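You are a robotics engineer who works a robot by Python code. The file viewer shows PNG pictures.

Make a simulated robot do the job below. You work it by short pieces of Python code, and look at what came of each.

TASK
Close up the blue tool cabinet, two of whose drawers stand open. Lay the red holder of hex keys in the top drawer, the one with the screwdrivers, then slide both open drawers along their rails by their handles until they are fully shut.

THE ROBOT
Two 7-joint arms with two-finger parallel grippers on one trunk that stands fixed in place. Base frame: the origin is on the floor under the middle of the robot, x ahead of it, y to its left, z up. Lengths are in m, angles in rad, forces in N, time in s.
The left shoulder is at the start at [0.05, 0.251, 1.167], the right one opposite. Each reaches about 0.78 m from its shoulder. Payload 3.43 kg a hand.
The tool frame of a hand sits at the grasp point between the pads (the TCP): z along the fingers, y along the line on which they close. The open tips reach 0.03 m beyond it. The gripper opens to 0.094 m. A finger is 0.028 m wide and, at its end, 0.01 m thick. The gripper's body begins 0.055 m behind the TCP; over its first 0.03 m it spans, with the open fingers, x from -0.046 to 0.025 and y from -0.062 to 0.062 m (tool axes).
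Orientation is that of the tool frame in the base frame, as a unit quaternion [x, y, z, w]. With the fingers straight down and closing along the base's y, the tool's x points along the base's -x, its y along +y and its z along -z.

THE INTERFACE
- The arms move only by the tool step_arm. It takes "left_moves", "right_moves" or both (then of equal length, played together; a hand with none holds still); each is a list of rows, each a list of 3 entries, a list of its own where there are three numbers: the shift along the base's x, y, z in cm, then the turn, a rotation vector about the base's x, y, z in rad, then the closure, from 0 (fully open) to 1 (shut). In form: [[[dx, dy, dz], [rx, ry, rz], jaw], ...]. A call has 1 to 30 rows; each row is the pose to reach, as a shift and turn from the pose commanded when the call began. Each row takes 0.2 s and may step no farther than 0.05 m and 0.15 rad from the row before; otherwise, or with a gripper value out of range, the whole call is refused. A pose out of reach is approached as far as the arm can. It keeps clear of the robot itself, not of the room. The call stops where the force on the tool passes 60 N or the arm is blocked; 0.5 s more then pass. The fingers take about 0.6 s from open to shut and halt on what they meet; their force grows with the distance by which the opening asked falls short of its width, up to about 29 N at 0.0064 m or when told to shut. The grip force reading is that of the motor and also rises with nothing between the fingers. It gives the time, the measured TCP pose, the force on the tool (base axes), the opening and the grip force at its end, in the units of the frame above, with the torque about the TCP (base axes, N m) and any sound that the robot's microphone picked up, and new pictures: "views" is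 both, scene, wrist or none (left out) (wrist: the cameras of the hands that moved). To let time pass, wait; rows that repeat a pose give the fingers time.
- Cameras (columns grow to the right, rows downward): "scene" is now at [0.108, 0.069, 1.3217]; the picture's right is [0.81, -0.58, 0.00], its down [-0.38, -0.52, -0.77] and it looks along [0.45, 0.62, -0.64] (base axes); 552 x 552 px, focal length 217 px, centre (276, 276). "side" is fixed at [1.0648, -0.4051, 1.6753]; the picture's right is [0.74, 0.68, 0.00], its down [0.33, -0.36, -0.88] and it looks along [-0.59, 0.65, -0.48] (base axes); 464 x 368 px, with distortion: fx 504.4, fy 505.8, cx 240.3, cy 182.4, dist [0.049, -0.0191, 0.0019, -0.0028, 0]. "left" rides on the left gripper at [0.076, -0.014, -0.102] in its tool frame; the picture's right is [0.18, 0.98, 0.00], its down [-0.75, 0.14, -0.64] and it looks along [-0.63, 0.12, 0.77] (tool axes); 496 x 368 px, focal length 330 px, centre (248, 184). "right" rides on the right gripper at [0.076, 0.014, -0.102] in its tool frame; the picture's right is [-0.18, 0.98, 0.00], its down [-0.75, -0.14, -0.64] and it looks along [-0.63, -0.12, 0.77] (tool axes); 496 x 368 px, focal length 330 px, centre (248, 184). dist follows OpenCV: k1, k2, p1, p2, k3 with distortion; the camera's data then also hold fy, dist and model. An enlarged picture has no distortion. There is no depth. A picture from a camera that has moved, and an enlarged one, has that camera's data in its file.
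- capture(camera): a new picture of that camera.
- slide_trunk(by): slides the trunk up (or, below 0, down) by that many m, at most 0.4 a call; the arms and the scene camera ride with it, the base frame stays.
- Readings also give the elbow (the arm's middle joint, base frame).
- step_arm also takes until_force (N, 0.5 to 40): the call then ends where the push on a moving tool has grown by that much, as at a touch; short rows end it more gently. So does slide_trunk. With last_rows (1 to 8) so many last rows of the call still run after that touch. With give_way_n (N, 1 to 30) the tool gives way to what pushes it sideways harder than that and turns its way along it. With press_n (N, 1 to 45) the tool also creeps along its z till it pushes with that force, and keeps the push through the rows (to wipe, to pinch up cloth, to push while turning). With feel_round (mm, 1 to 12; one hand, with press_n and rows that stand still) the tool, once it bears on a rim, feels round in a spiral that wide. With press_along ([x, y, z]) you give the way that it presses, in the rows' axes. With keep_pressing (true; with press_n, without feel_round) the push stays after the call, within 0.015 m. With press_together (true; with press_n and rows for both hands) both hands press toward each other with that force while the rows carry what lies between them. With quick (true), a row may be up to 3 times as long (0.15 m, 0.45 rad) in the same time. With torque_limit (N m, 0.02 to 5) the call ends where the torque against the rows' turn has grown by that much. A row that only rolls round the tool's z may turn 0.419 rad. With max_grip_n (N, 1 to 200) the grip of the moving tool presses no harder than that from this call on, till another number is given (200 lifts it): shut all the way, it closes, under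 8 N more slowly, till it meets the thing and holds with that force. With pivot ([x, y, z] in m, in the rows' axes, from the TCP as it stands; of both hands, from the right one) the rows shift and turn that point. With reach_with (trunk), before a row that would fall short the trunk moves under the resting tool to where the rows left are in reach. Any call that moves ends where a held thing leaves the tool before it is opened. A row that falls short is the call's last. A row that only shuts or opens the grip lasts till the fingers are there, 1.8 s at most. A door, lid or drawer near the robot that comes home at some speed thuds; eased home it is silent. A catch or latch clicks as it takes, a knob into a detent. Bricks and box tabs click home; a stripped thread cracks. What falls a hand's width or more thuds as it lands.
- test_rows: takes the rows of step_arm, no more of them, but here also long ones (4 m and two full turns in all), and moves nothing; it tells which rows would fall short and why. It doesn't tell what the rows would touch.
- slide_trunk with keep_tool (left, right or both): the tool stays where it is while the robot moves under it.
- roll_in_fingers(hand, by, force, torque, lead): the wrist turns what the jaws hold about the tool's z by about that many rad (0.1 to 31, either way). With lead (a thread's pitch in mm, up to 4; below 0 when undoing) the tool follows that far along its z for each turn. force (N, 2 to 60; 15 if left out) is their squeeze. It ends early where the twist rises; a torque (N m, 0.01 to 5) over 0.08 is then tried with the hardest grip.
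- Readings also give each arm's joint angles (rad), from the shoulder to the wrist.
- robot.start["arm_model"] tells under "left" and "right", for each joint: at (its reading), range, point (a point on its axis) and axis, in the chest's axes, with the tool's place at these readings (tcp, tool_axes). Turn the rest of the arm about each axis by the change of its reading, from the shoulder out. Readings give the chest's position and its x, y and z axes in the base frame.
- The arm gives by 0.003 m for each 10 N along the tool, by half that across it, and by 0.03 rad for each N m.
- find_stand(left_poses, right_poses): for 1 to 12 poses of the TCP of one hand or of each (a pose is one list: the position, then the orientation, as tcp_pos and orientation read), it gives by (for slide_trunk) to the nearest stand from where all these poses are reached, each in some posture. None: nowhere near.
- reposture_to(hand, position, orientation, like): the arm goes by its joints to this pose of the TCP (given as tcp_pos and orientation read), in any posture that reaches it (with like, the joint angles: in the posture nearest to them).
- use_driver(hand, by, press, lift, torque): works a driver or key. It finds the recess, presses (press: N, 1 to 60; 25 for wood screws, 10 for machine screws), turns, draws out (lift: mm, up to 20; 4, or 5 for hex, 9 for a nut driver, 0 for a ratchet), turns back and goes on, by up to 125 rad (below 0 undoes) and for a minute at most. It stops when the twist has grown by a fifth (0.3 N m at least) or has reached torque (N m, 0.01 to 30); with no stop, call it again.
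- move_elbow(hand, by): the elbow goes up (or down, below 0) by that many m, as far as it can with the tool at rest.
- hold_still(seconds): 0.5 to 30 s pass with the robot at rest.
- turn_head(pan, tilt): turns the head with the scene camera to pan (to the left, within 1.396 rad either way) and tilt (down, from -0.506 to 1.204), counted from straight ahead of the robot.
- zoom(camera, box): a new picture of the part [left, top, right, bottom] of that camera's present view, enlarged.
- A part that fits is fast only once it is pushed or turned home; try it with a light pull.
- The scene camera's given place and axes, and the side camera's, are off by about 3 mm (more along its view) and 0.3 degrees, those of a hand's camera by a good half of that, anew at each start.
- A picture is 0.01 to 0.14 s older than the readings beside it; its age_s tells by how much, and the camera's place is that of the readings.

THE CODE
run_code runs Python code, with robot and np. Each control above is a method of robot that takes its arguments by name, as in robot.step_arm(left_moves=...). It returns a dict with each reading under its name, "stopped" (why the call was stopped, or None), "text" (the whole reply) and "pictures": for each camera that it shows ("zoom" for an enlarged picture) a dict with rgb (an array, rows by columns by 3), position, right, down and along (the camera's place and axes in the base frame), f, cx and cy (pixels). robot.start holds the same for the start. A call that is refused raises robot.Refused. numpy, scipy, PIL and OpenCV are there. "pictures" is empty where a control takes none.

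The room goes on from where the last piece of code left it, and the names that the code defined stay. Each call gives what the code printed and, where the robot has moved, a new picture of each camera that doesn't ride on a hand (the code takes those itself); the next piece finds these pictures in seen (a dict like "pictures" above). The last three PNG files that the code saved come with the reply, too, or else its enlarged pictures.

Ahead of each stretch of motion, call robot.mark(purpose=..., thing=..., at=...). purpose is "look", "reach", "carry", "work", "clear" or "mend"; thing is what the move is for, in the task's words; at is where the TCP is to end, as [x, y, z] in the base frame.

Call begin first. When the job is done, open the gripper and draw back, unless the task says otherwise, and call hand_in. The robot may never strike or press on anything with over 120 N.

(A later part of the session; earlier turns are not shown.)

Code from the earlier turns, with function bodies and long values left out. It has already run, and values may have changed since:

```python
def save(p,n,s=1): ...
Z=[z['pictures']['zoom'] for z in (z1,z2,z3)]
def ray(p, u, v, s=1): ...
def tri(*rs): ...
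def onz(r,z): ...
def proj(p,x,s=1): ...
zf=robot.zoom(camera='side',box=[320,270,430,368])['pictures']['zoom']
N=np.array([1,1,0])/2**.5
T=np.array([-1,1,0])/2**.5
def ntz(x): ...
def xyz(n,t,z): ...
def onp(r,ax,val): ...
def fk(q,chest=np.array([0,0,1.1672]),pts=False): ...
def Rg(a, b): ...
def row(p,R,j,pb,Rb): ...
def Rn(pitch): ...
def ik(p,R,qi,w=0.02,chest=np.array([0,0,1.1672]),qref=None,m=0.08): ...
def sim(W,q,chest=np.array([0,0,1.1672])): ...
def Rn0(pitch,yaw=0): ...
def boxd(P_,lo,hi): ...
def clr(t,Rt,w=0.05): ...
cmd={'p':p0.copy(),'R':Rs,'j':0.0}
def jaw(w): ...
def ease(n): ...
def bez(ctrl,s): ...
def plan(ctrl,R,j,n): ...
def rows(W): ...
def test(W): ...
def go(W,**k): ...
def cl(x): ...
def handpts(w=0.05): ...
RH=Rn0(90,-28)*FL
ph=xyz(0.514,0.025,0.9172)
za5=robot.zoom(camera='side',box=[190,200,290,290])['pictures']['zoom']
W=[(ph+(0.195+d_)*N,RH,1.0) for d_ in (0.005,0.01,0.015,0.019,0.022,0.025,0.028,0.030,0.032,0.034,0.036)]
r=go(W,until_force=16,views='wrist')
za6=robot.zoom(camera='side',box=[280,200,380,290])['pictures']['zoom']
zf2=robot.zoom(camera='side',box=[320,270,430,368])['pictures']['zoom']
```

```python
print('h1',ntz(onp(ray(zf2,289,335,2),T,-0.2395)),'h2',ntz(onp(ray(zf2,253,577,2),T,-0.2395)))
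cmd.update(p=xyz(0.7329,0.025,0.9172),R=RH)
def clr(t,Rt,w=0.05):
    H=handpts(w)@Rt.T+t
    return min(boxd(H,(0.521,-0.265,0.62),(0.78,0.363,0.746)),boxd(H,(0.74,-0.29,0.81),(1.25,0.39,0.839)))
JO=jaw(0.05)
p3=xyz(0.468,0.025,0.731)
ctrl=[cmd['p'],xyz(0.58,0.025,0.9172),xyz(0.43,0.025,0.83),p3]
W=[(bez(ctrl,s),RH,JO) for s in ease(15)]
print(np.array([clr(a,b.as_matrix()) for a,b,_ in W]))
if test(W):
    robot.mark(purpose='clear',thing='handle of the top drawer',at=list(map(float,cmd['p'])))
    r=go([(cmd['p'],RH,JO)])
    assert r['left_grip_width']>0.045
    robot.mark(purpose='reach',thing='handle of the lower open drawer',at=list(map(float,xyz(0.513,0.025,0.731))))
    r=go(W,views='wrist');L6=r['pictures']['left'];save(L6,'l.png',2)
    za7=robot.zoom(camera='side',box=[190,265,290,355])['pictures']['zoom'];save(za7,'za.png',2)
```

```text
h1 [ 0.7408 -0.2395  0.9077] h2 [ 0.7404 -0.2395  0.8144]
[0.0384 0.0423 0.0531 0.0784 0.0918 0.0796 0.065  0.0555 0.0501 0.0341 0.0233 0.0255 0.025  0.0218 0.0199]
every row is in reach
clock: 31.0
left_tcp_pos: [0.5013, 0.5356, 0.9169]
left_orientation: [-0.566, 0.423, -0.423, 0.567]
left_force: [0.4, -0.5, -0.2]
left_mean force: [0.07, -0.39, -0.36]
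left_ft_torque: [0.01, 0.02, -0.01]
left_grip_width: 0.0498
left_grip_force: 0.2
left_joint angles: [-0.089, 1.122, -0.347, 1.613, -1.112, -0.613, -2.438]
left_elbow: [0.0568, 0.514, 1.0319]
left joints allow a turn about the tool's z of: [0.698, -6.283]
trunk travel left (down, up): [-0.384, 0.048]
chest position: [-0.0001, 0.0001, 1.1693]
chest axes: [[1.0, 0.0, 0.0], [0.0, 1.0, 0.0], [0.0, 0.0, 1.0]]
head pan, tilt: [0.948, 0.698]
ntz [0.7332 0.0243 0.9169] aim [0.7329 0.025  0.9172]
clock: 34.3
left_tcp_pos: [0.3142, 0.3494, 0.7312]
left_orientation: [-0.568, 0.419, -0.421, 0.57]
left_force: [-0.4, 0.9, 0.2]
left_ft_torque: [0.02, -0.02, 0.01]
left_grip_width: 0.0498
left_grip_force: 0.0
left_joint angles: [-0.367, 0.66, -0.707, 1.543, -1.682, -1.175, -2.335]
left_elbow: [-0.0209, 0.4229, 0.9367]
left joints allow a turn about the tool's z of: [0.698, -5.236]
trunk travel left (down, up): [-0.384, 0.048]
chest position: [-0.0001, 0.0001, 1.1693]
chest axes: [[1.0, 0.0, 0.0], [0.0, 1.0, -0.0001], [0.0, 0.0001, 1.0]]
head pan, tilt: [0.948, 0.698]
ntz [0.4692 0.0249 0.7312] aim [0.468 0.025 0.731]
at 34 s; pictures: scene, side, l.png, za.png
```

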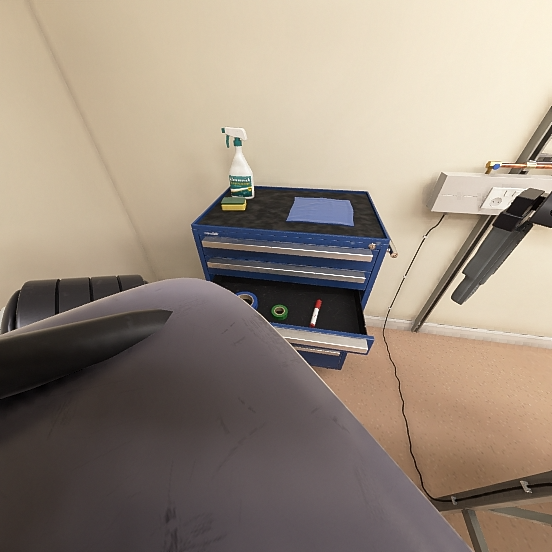

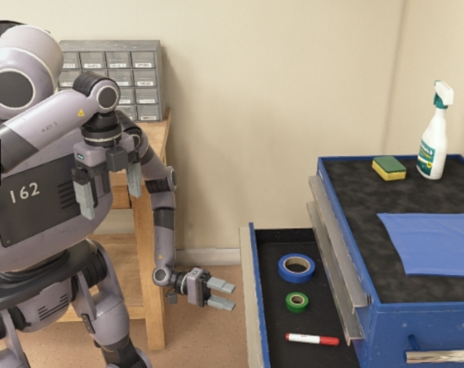

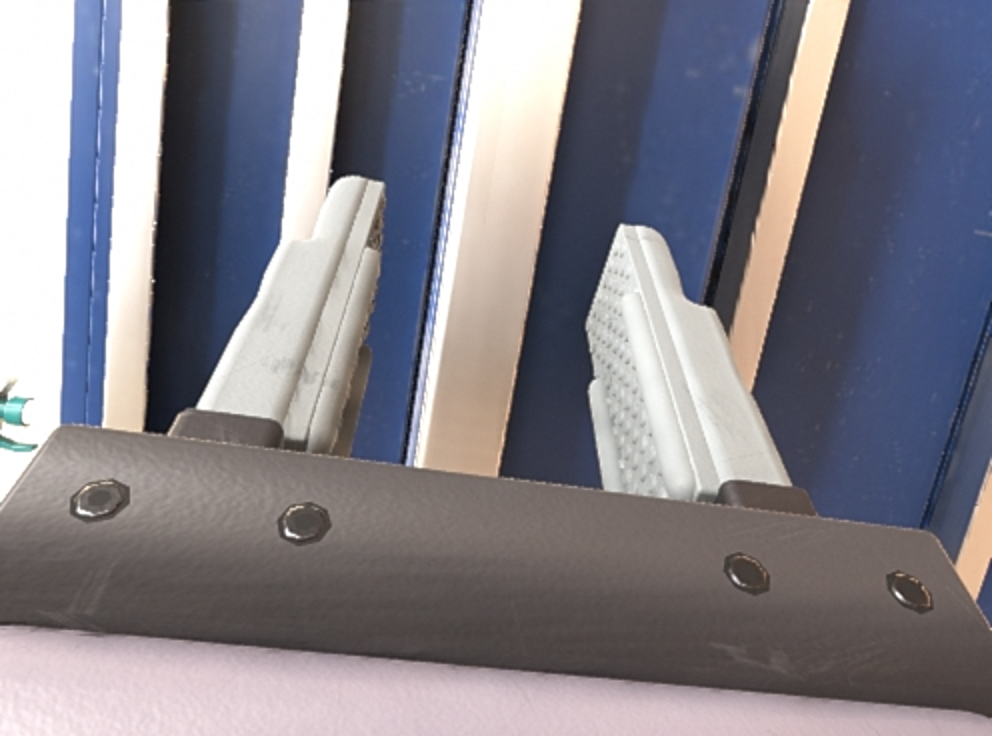

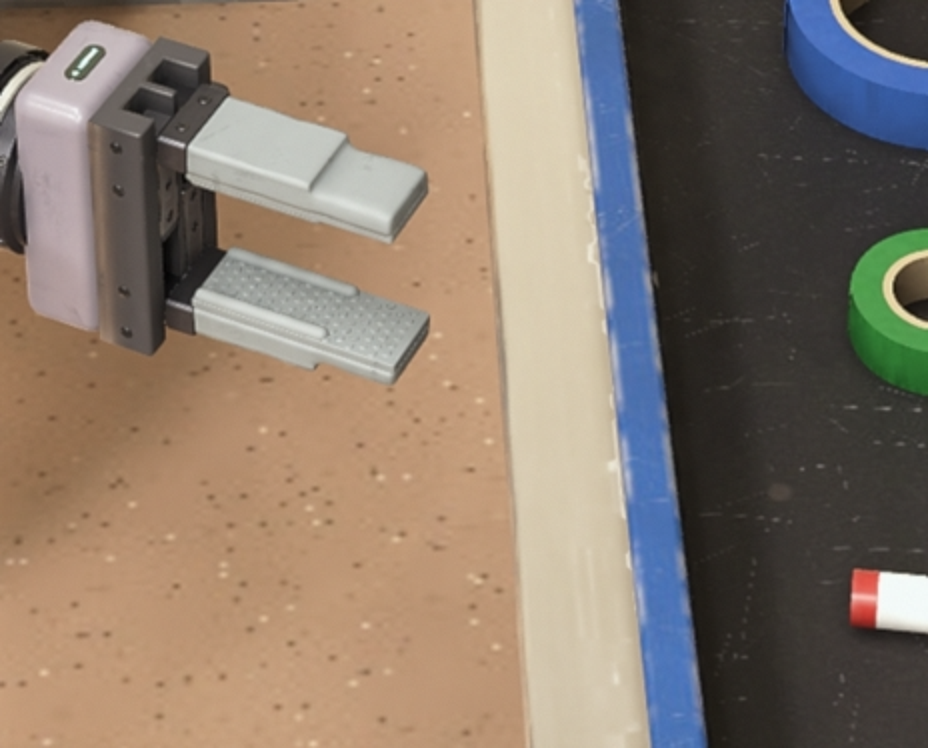

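```python
zz=[onp(ray(L6,u,v,2),N,0.522)[2] for u,v in ((478,0),(415,460),(582,0),(499,470))];print(zz)
nf=onz(ray(za7,503,374,2),0.7425)@N;print('front',nf,'back',onz(ray(za7,610,374,2),0.7425)@N)
ph3=xyz(nf-0.009,0.025,float(np.mean(zz))-0.0005);print(ntz(ph3))
assert abs(nf-0.522)<0.005 and abs(ph3[2]-0.731)<0.003
if test([(ph3,RH,0.5),(ph3+0.23*N,RH,1.0)]):
    r=go(plan([ph3],RH,jaw(0.042),4))
    assert not r['stopped'] and np.linalg.norm(r['left_force'])<4
    r=go([(ph3,RH,1.0)])
    assert 0.02<r['left_grip_width']<0.03 and np.linalg.norm(r['left_force'])<10
    robot.mark(purpose='work',thing='lower open drawer',at=list(map(float,ph3+0.219*N)))
    r=go(plan([ph3+0.195*N],RH,1.0,14))
    if not r['stopped'] and np.linalg.norm(r['left_force'])<12:
        W=[(ph3+(0.195+d_)*N,RH,1.0) for d_ in (0.005,0.01,0.015,0.019,0.022,0.025,0.028,0.030,0.032,0.034,0.036)]
        r=go(W,until_force=16)
    L7=robot.capture(camera='left')['pictures']['left'];save(L7,'l.png',2)
    za8=robot.zoom(camera='side',box=[270,200,400,368])['pictures']['zoom'];save(za8,'za.png',2)
    zs8=robot.zoom(camera='scene',box=[290,230,400,340])['pictures']['zoom'];save(zs8,'zs.png',1.5)
```

```text
[np.float64(0.7458093479035056), np.float64(0.7445011499924616), np.float64(0.7201440003169125), np.float64(0.7201788509404174)]
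front 0.522056936550028 back 0.555432376622033
[0.5131 0.025  0.7322]
every row is in reach
clock: 35.6
left_tcp_pos: [0.3455, 0.3812, 0.7331]
left_orientation: [-0.568, 0.419, -0.42, 0.57]
left_force: [-0.4, 0.3, 1.0]
left_ft_torque: [0.01, -0.01, 0.03]
left_grip_width: 0.0421
left_grip_force: 0.0
left_joint angles: [-0.302, 0.702, -0.674, 1.494, -1.644, -1.101, -2.286]
left_elbow: [-0.0034, 0.4357, 0.9359]
left joints allow a turn about the tool's z of: [0.698, -5.236]
trunk travel left (down, up): [-0.384, 0.048]
chest position: [-0.0001, 0.0001, 1.1693]
chest axes: [[1.0, 0.0, 0.0], [0.0, 1.0, 0.0], [0.0, 0.0, 1.0]]
head pan, tilt: [0.948, 0.698]
ntz [0.5139 0.0252 0.7331] aim [0.5131 0.025  0.7322]
clock: 36.6
left_tcp_pos: [0.3447, 0.3801, 0.729]
left_orientation: [0.57, -0.421, 0.421, -0.566]
left_force: [-1.7, -2.6, -5.5]
left_mean force: [-0.41, -0.97, -2.34]
left_ft_torque: [-0.11, -0.23, 0.0]
left_grip_width: 0.024
left_grip_force: 29.2
left_joint angles: [-0.302, 0.7, -0.677, 1.487, -1.644, -1.098, -2.281]
left_elbow: [-0.0035, 0.4329, 0.9411]
left joints allow a turn about the tool's z of: [0.698, -5.236]
trunk travel left (down, up): [-0.384, 0.048]
chest position: [-0.0007, 0.0014, 1.1686]
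chest axes: [[1.0, 0.0, -0.0005], [0.0, 1.0, -0.0006], [0.0005, 0.0006, 1.0]]
head pan, tilt: [0.948, 0.698]
ntz [0.5125 0.025  0.729 ] aim [0.5131 0.025  0.7322]
clock: 39.9
left_tcp_pos: [0.4828, 0.5176, 0.7295]
left_orientation: [-0.566, 0.423, -0.424, 0.567]
left_force: [-3.5, -1.6, -9.0]
left_ft_torque: [-0.02, -0.11, -0.3]
left_grip_width: 0.024
left_grip_force: 29.5
left_joint angles: [0.182, 0.721, -0.749, 0.871, -1.789, -0.822, -1.801]
left_elbow: [0.1046, 0.4359, 0.9422]
left joints allow a turn about the tool's z of: [1.222, -4.712]
trunk travel left (down, up): [-0.384, 0.048]
chest position: [-0.0004, 0.0018, 1.1687]
chest axes: [[1.0, 0.0, -0.0008], [0.0, 1.0, -0.001], [0.0008, 0.001, 1.0]]
head pan, tilt: [0.948, 0.698]
ntz [0.7074 0.0246 0.7295] aim [0.7081 0.025  0.7322]
clock: 42.3
left_tcp_pos: [0.5006, 0.5369, 0.7283]
left_orientation: [-0.566, 0.422, -0.423, 0.567]
left_force: [-4.7, -1.6, 0.7]
left_ft_torque: [-0.06, 0.17, -0.07]
left_grip_width: 0.024
left_grip_force: 28.7
left_joint angles: [0.286, 0.689, -0.805, 0.707, -1.857, -0.813, -1.677]
left_elbow: [0.1309, 0.4289, 0.9423]
left joints allow a turn about the tool's z of: [1.396, -4.712]
trunk travel left (down, up): [-0.384, 0.048]
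chest position: [-0.0009, 0.0012, 1.1687]
chest axes: [[1.0, 0.0, -0.0002], [0.0, 1.0, -0.0004], [0.0002, 0.0004, 1.0]]
head pan, tilt: [0.948, 0.698]
heard: click
stopped in row 10 (left hand): the force on the tool changed by as much as was asked; the commanded pose now lies on the row's line, as far along as the tool got
ntz [0.7336 0.0257 0.7283] aim [0.7441 0.025  0.7322]
at 42 s; pictures: scene, side, l.png, za.png, zs.png
```

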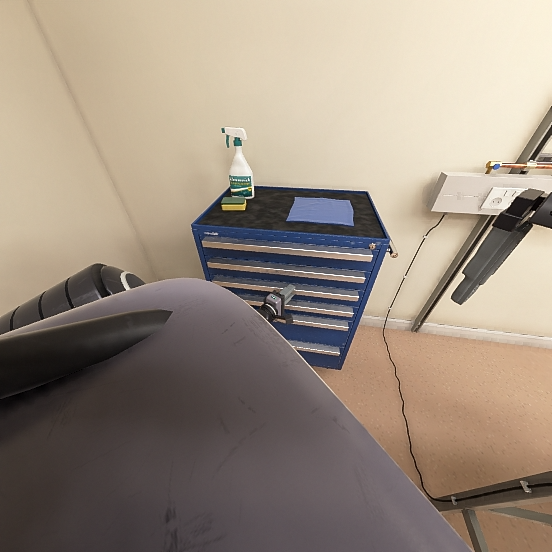

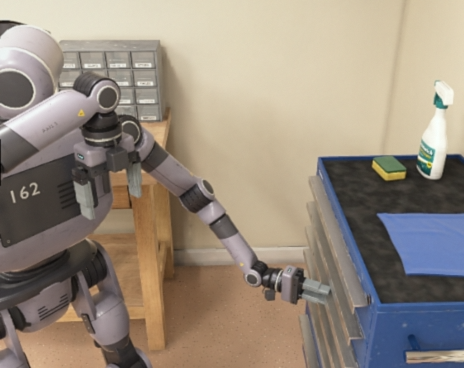

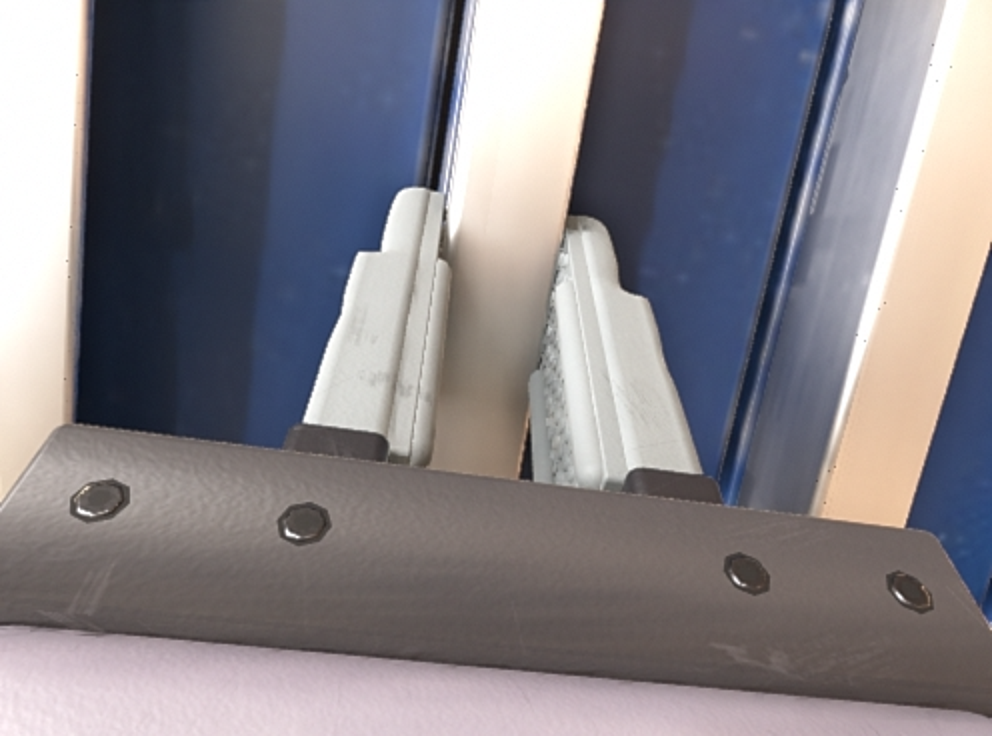

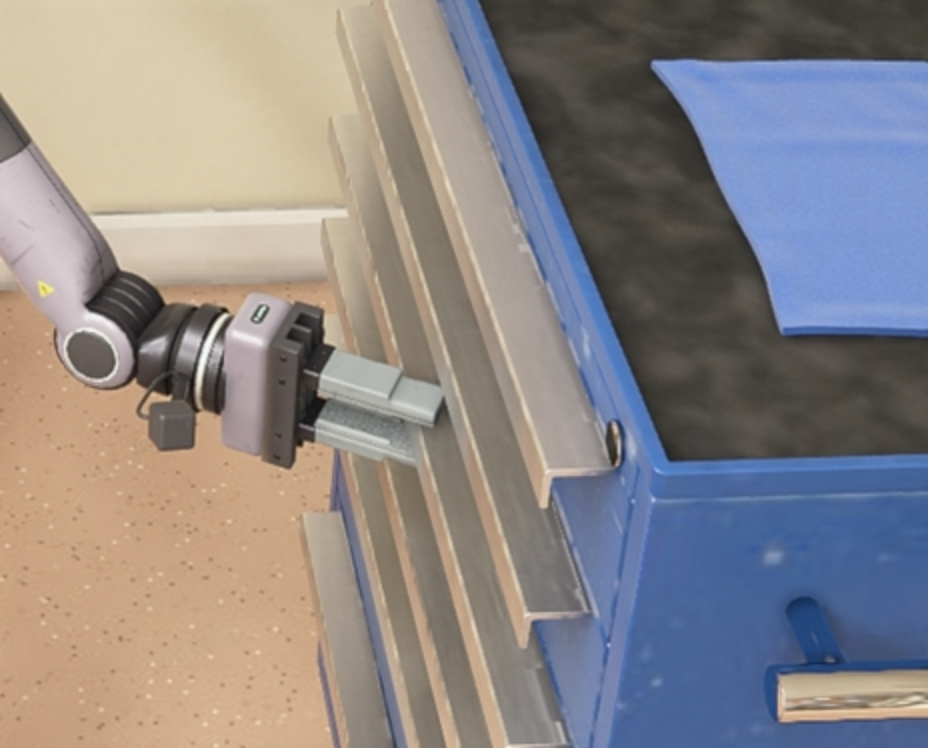

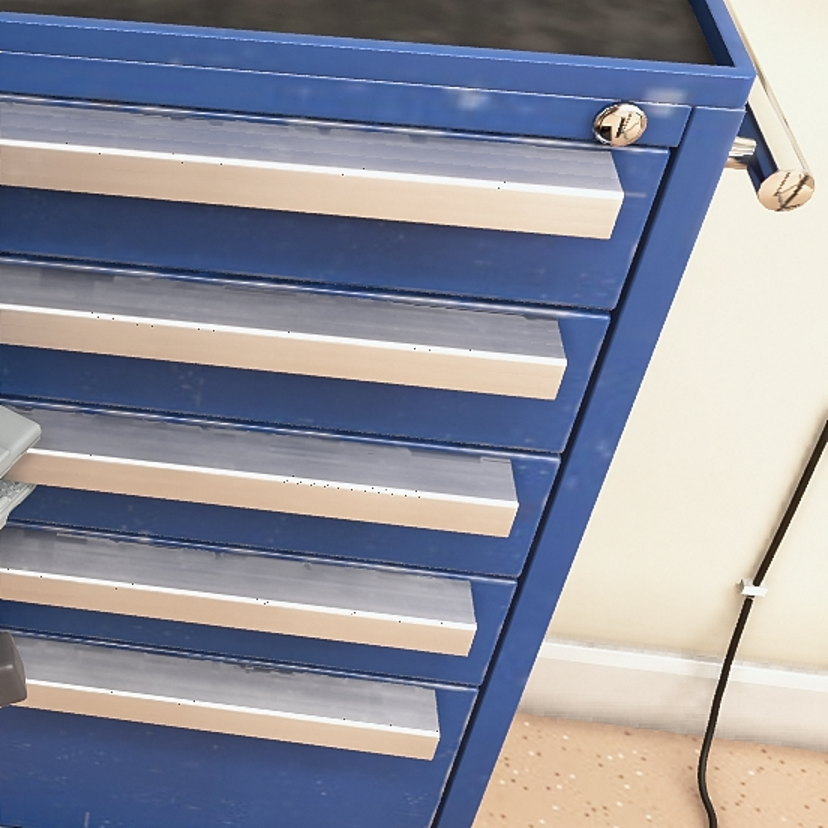

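```python
cmd.update(p=xyz(0.7336,0.025,0.731),R=RH)
pe=xyz(0.58,0.025,0.75)
robot.mark(purpose='clear',thing='handle of the lower drawer',at=list(map(float,pe)))
r=go([(cmd['p'],RH,JO)])
assert r['left_grip_width']>0.045
r=go(plan([xyz(0.65,0.025,0.731),pe],RH,0.0,8))
za9=robot.zoom(camera='side',box=[290,150,380,290])['pictures']['zoom'];save(za9,'za.png',2)
zs9=robot.zoom(camera='scene',box=[165,120,425,380])['pictures']['zoom'];save(zs9,'zs.png',1.5)
zs10=robot.zoom(camera='scene',box=[290,230,400,340])['pictures']['zoom'];save(zs10,'zs2.png',1.5)
```

```text
clock: 43.8
left_tcp_pos: [0.4995, 0.5357, 0.7302]
left_orientation: [-0.566, 0.422, -0.424, 0.568]
left_force: [0.5, 0.1, 0.5]
left_mean force: [-1.8, -0.74, -2.89]
left_ft_torque: [-0.02, -0.01, -0.02]
left_grip_width: 0.0501
left_grip_force: 0.1
left_joint angles: [0.29, 0.688, -0.806, 0.702, -1.859, -0.815, -1.674]
left_elbow: [0.1309, 0.4289, 0.9423]
left joints allow a turn about the tool's z of: [1.396, -4.712]
trunk travel left (down, up): [-0.384, 0.048]
chest position: [-0.0011, 0.0009, 1.1687]
chest axes: [[1.0, 0.0, 0.0], [0.0, 1.0, 0.0], [0.0, 0.0, 1.0]]
head pan, tilt: [0.948, 0.698]
ntz [0.732  0.0256 0.7302] aim [0.7336 0.025  0.731 ]
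clock: 45.9
left_tcp_pos: [0.3906, 0.4284, 0.7473]
left_orientation: [-0.567, 0.423, -0.42, 0.569]
left_force: [0.0, -0.8, 0.5]
left_ft_torque: [-0.01, -0.02, -0.02]
left_grip_width: 0.0941
left_grip_force: 0.1
left_joint angles: [-0.215, 0.777, -0.623, 1.443, -1.588, -0.979, -2.232]
left_elbow: [0.0187, 0.4487, 0.9493]
left joints allow a turn about the tool's z of: [0.698, -5.236]
trunk travel left (down, up): [-0.384, 0.048]
chest position: [-0.0011, 0.0009, 1.1687]
chest axes: [[1.0, 0.0, 0.0], [0.0, 1.0, 0.0], [0.0, 0.0, 1.0]]
head pan, tilt: [0.948, 0.698]
ntz [0.5791 0.0267 0.7473] aim [0.58  0.025 0.75 ]
at 46 s; pictures: scene, side, za.png, zs.png, zs2.png
```

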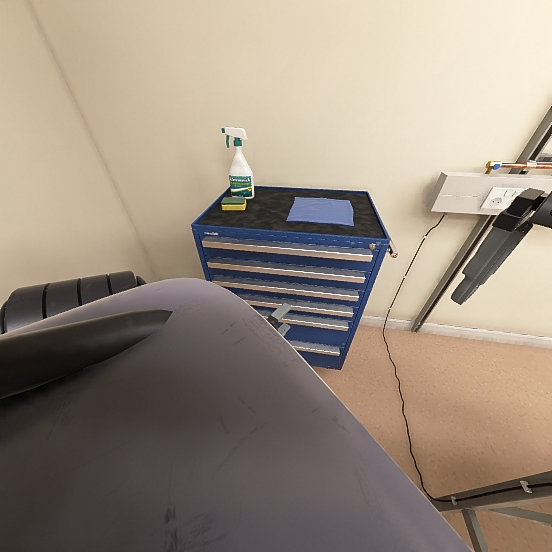

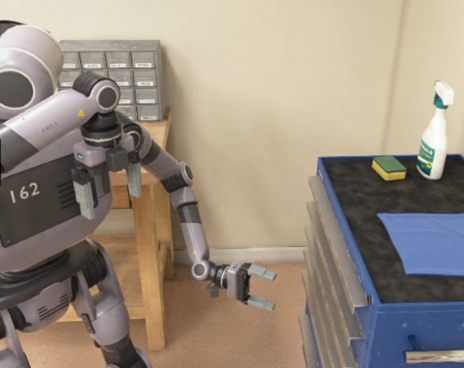

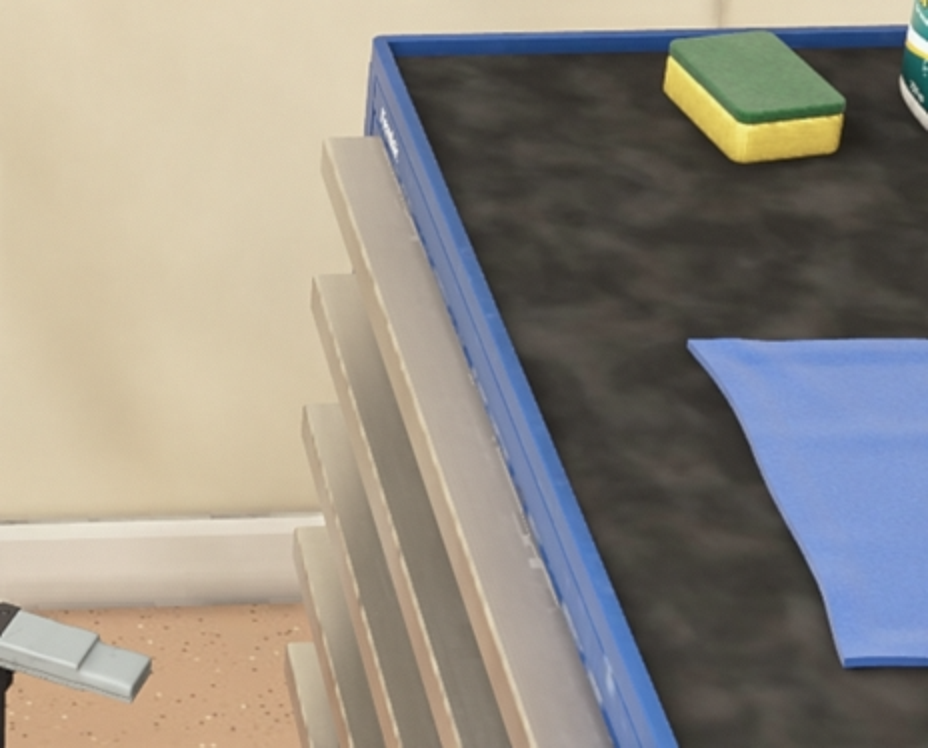

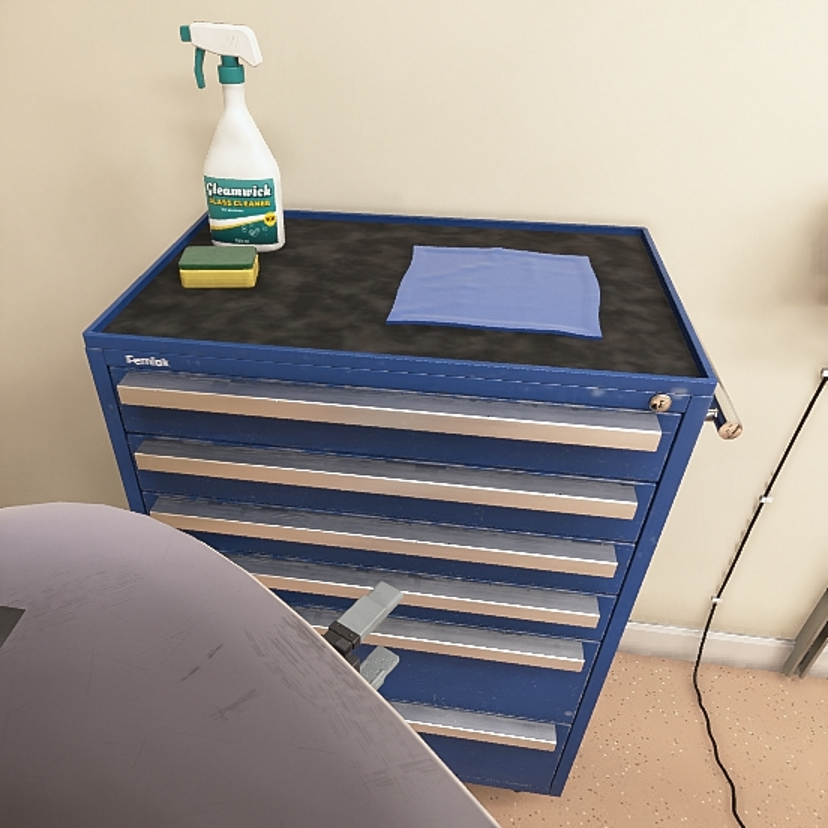

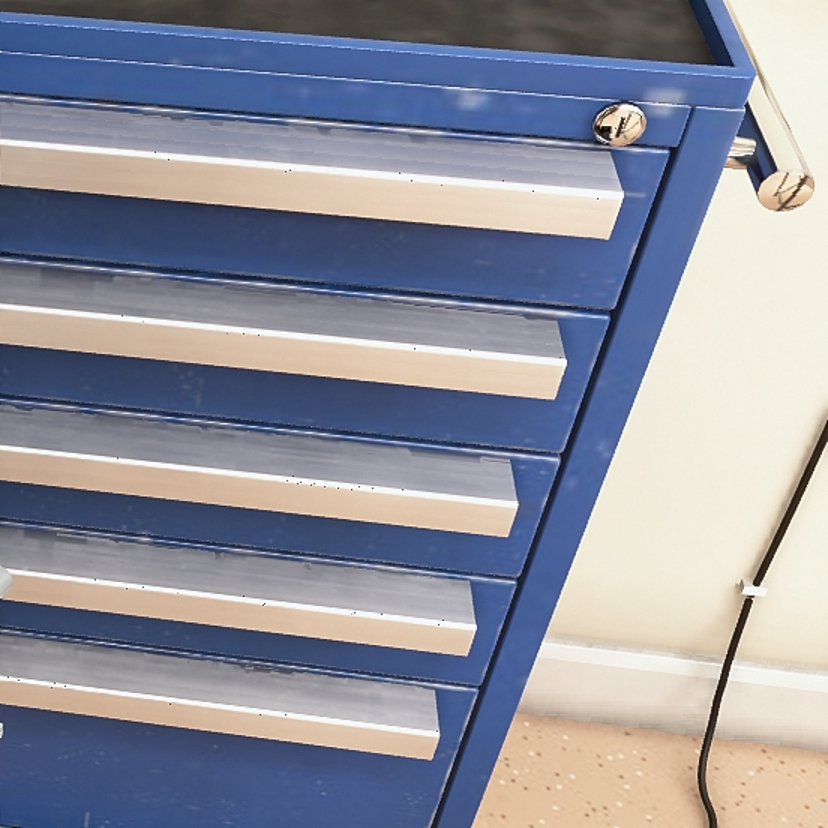

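Request:
hand_in()

```text
Handed in.
```

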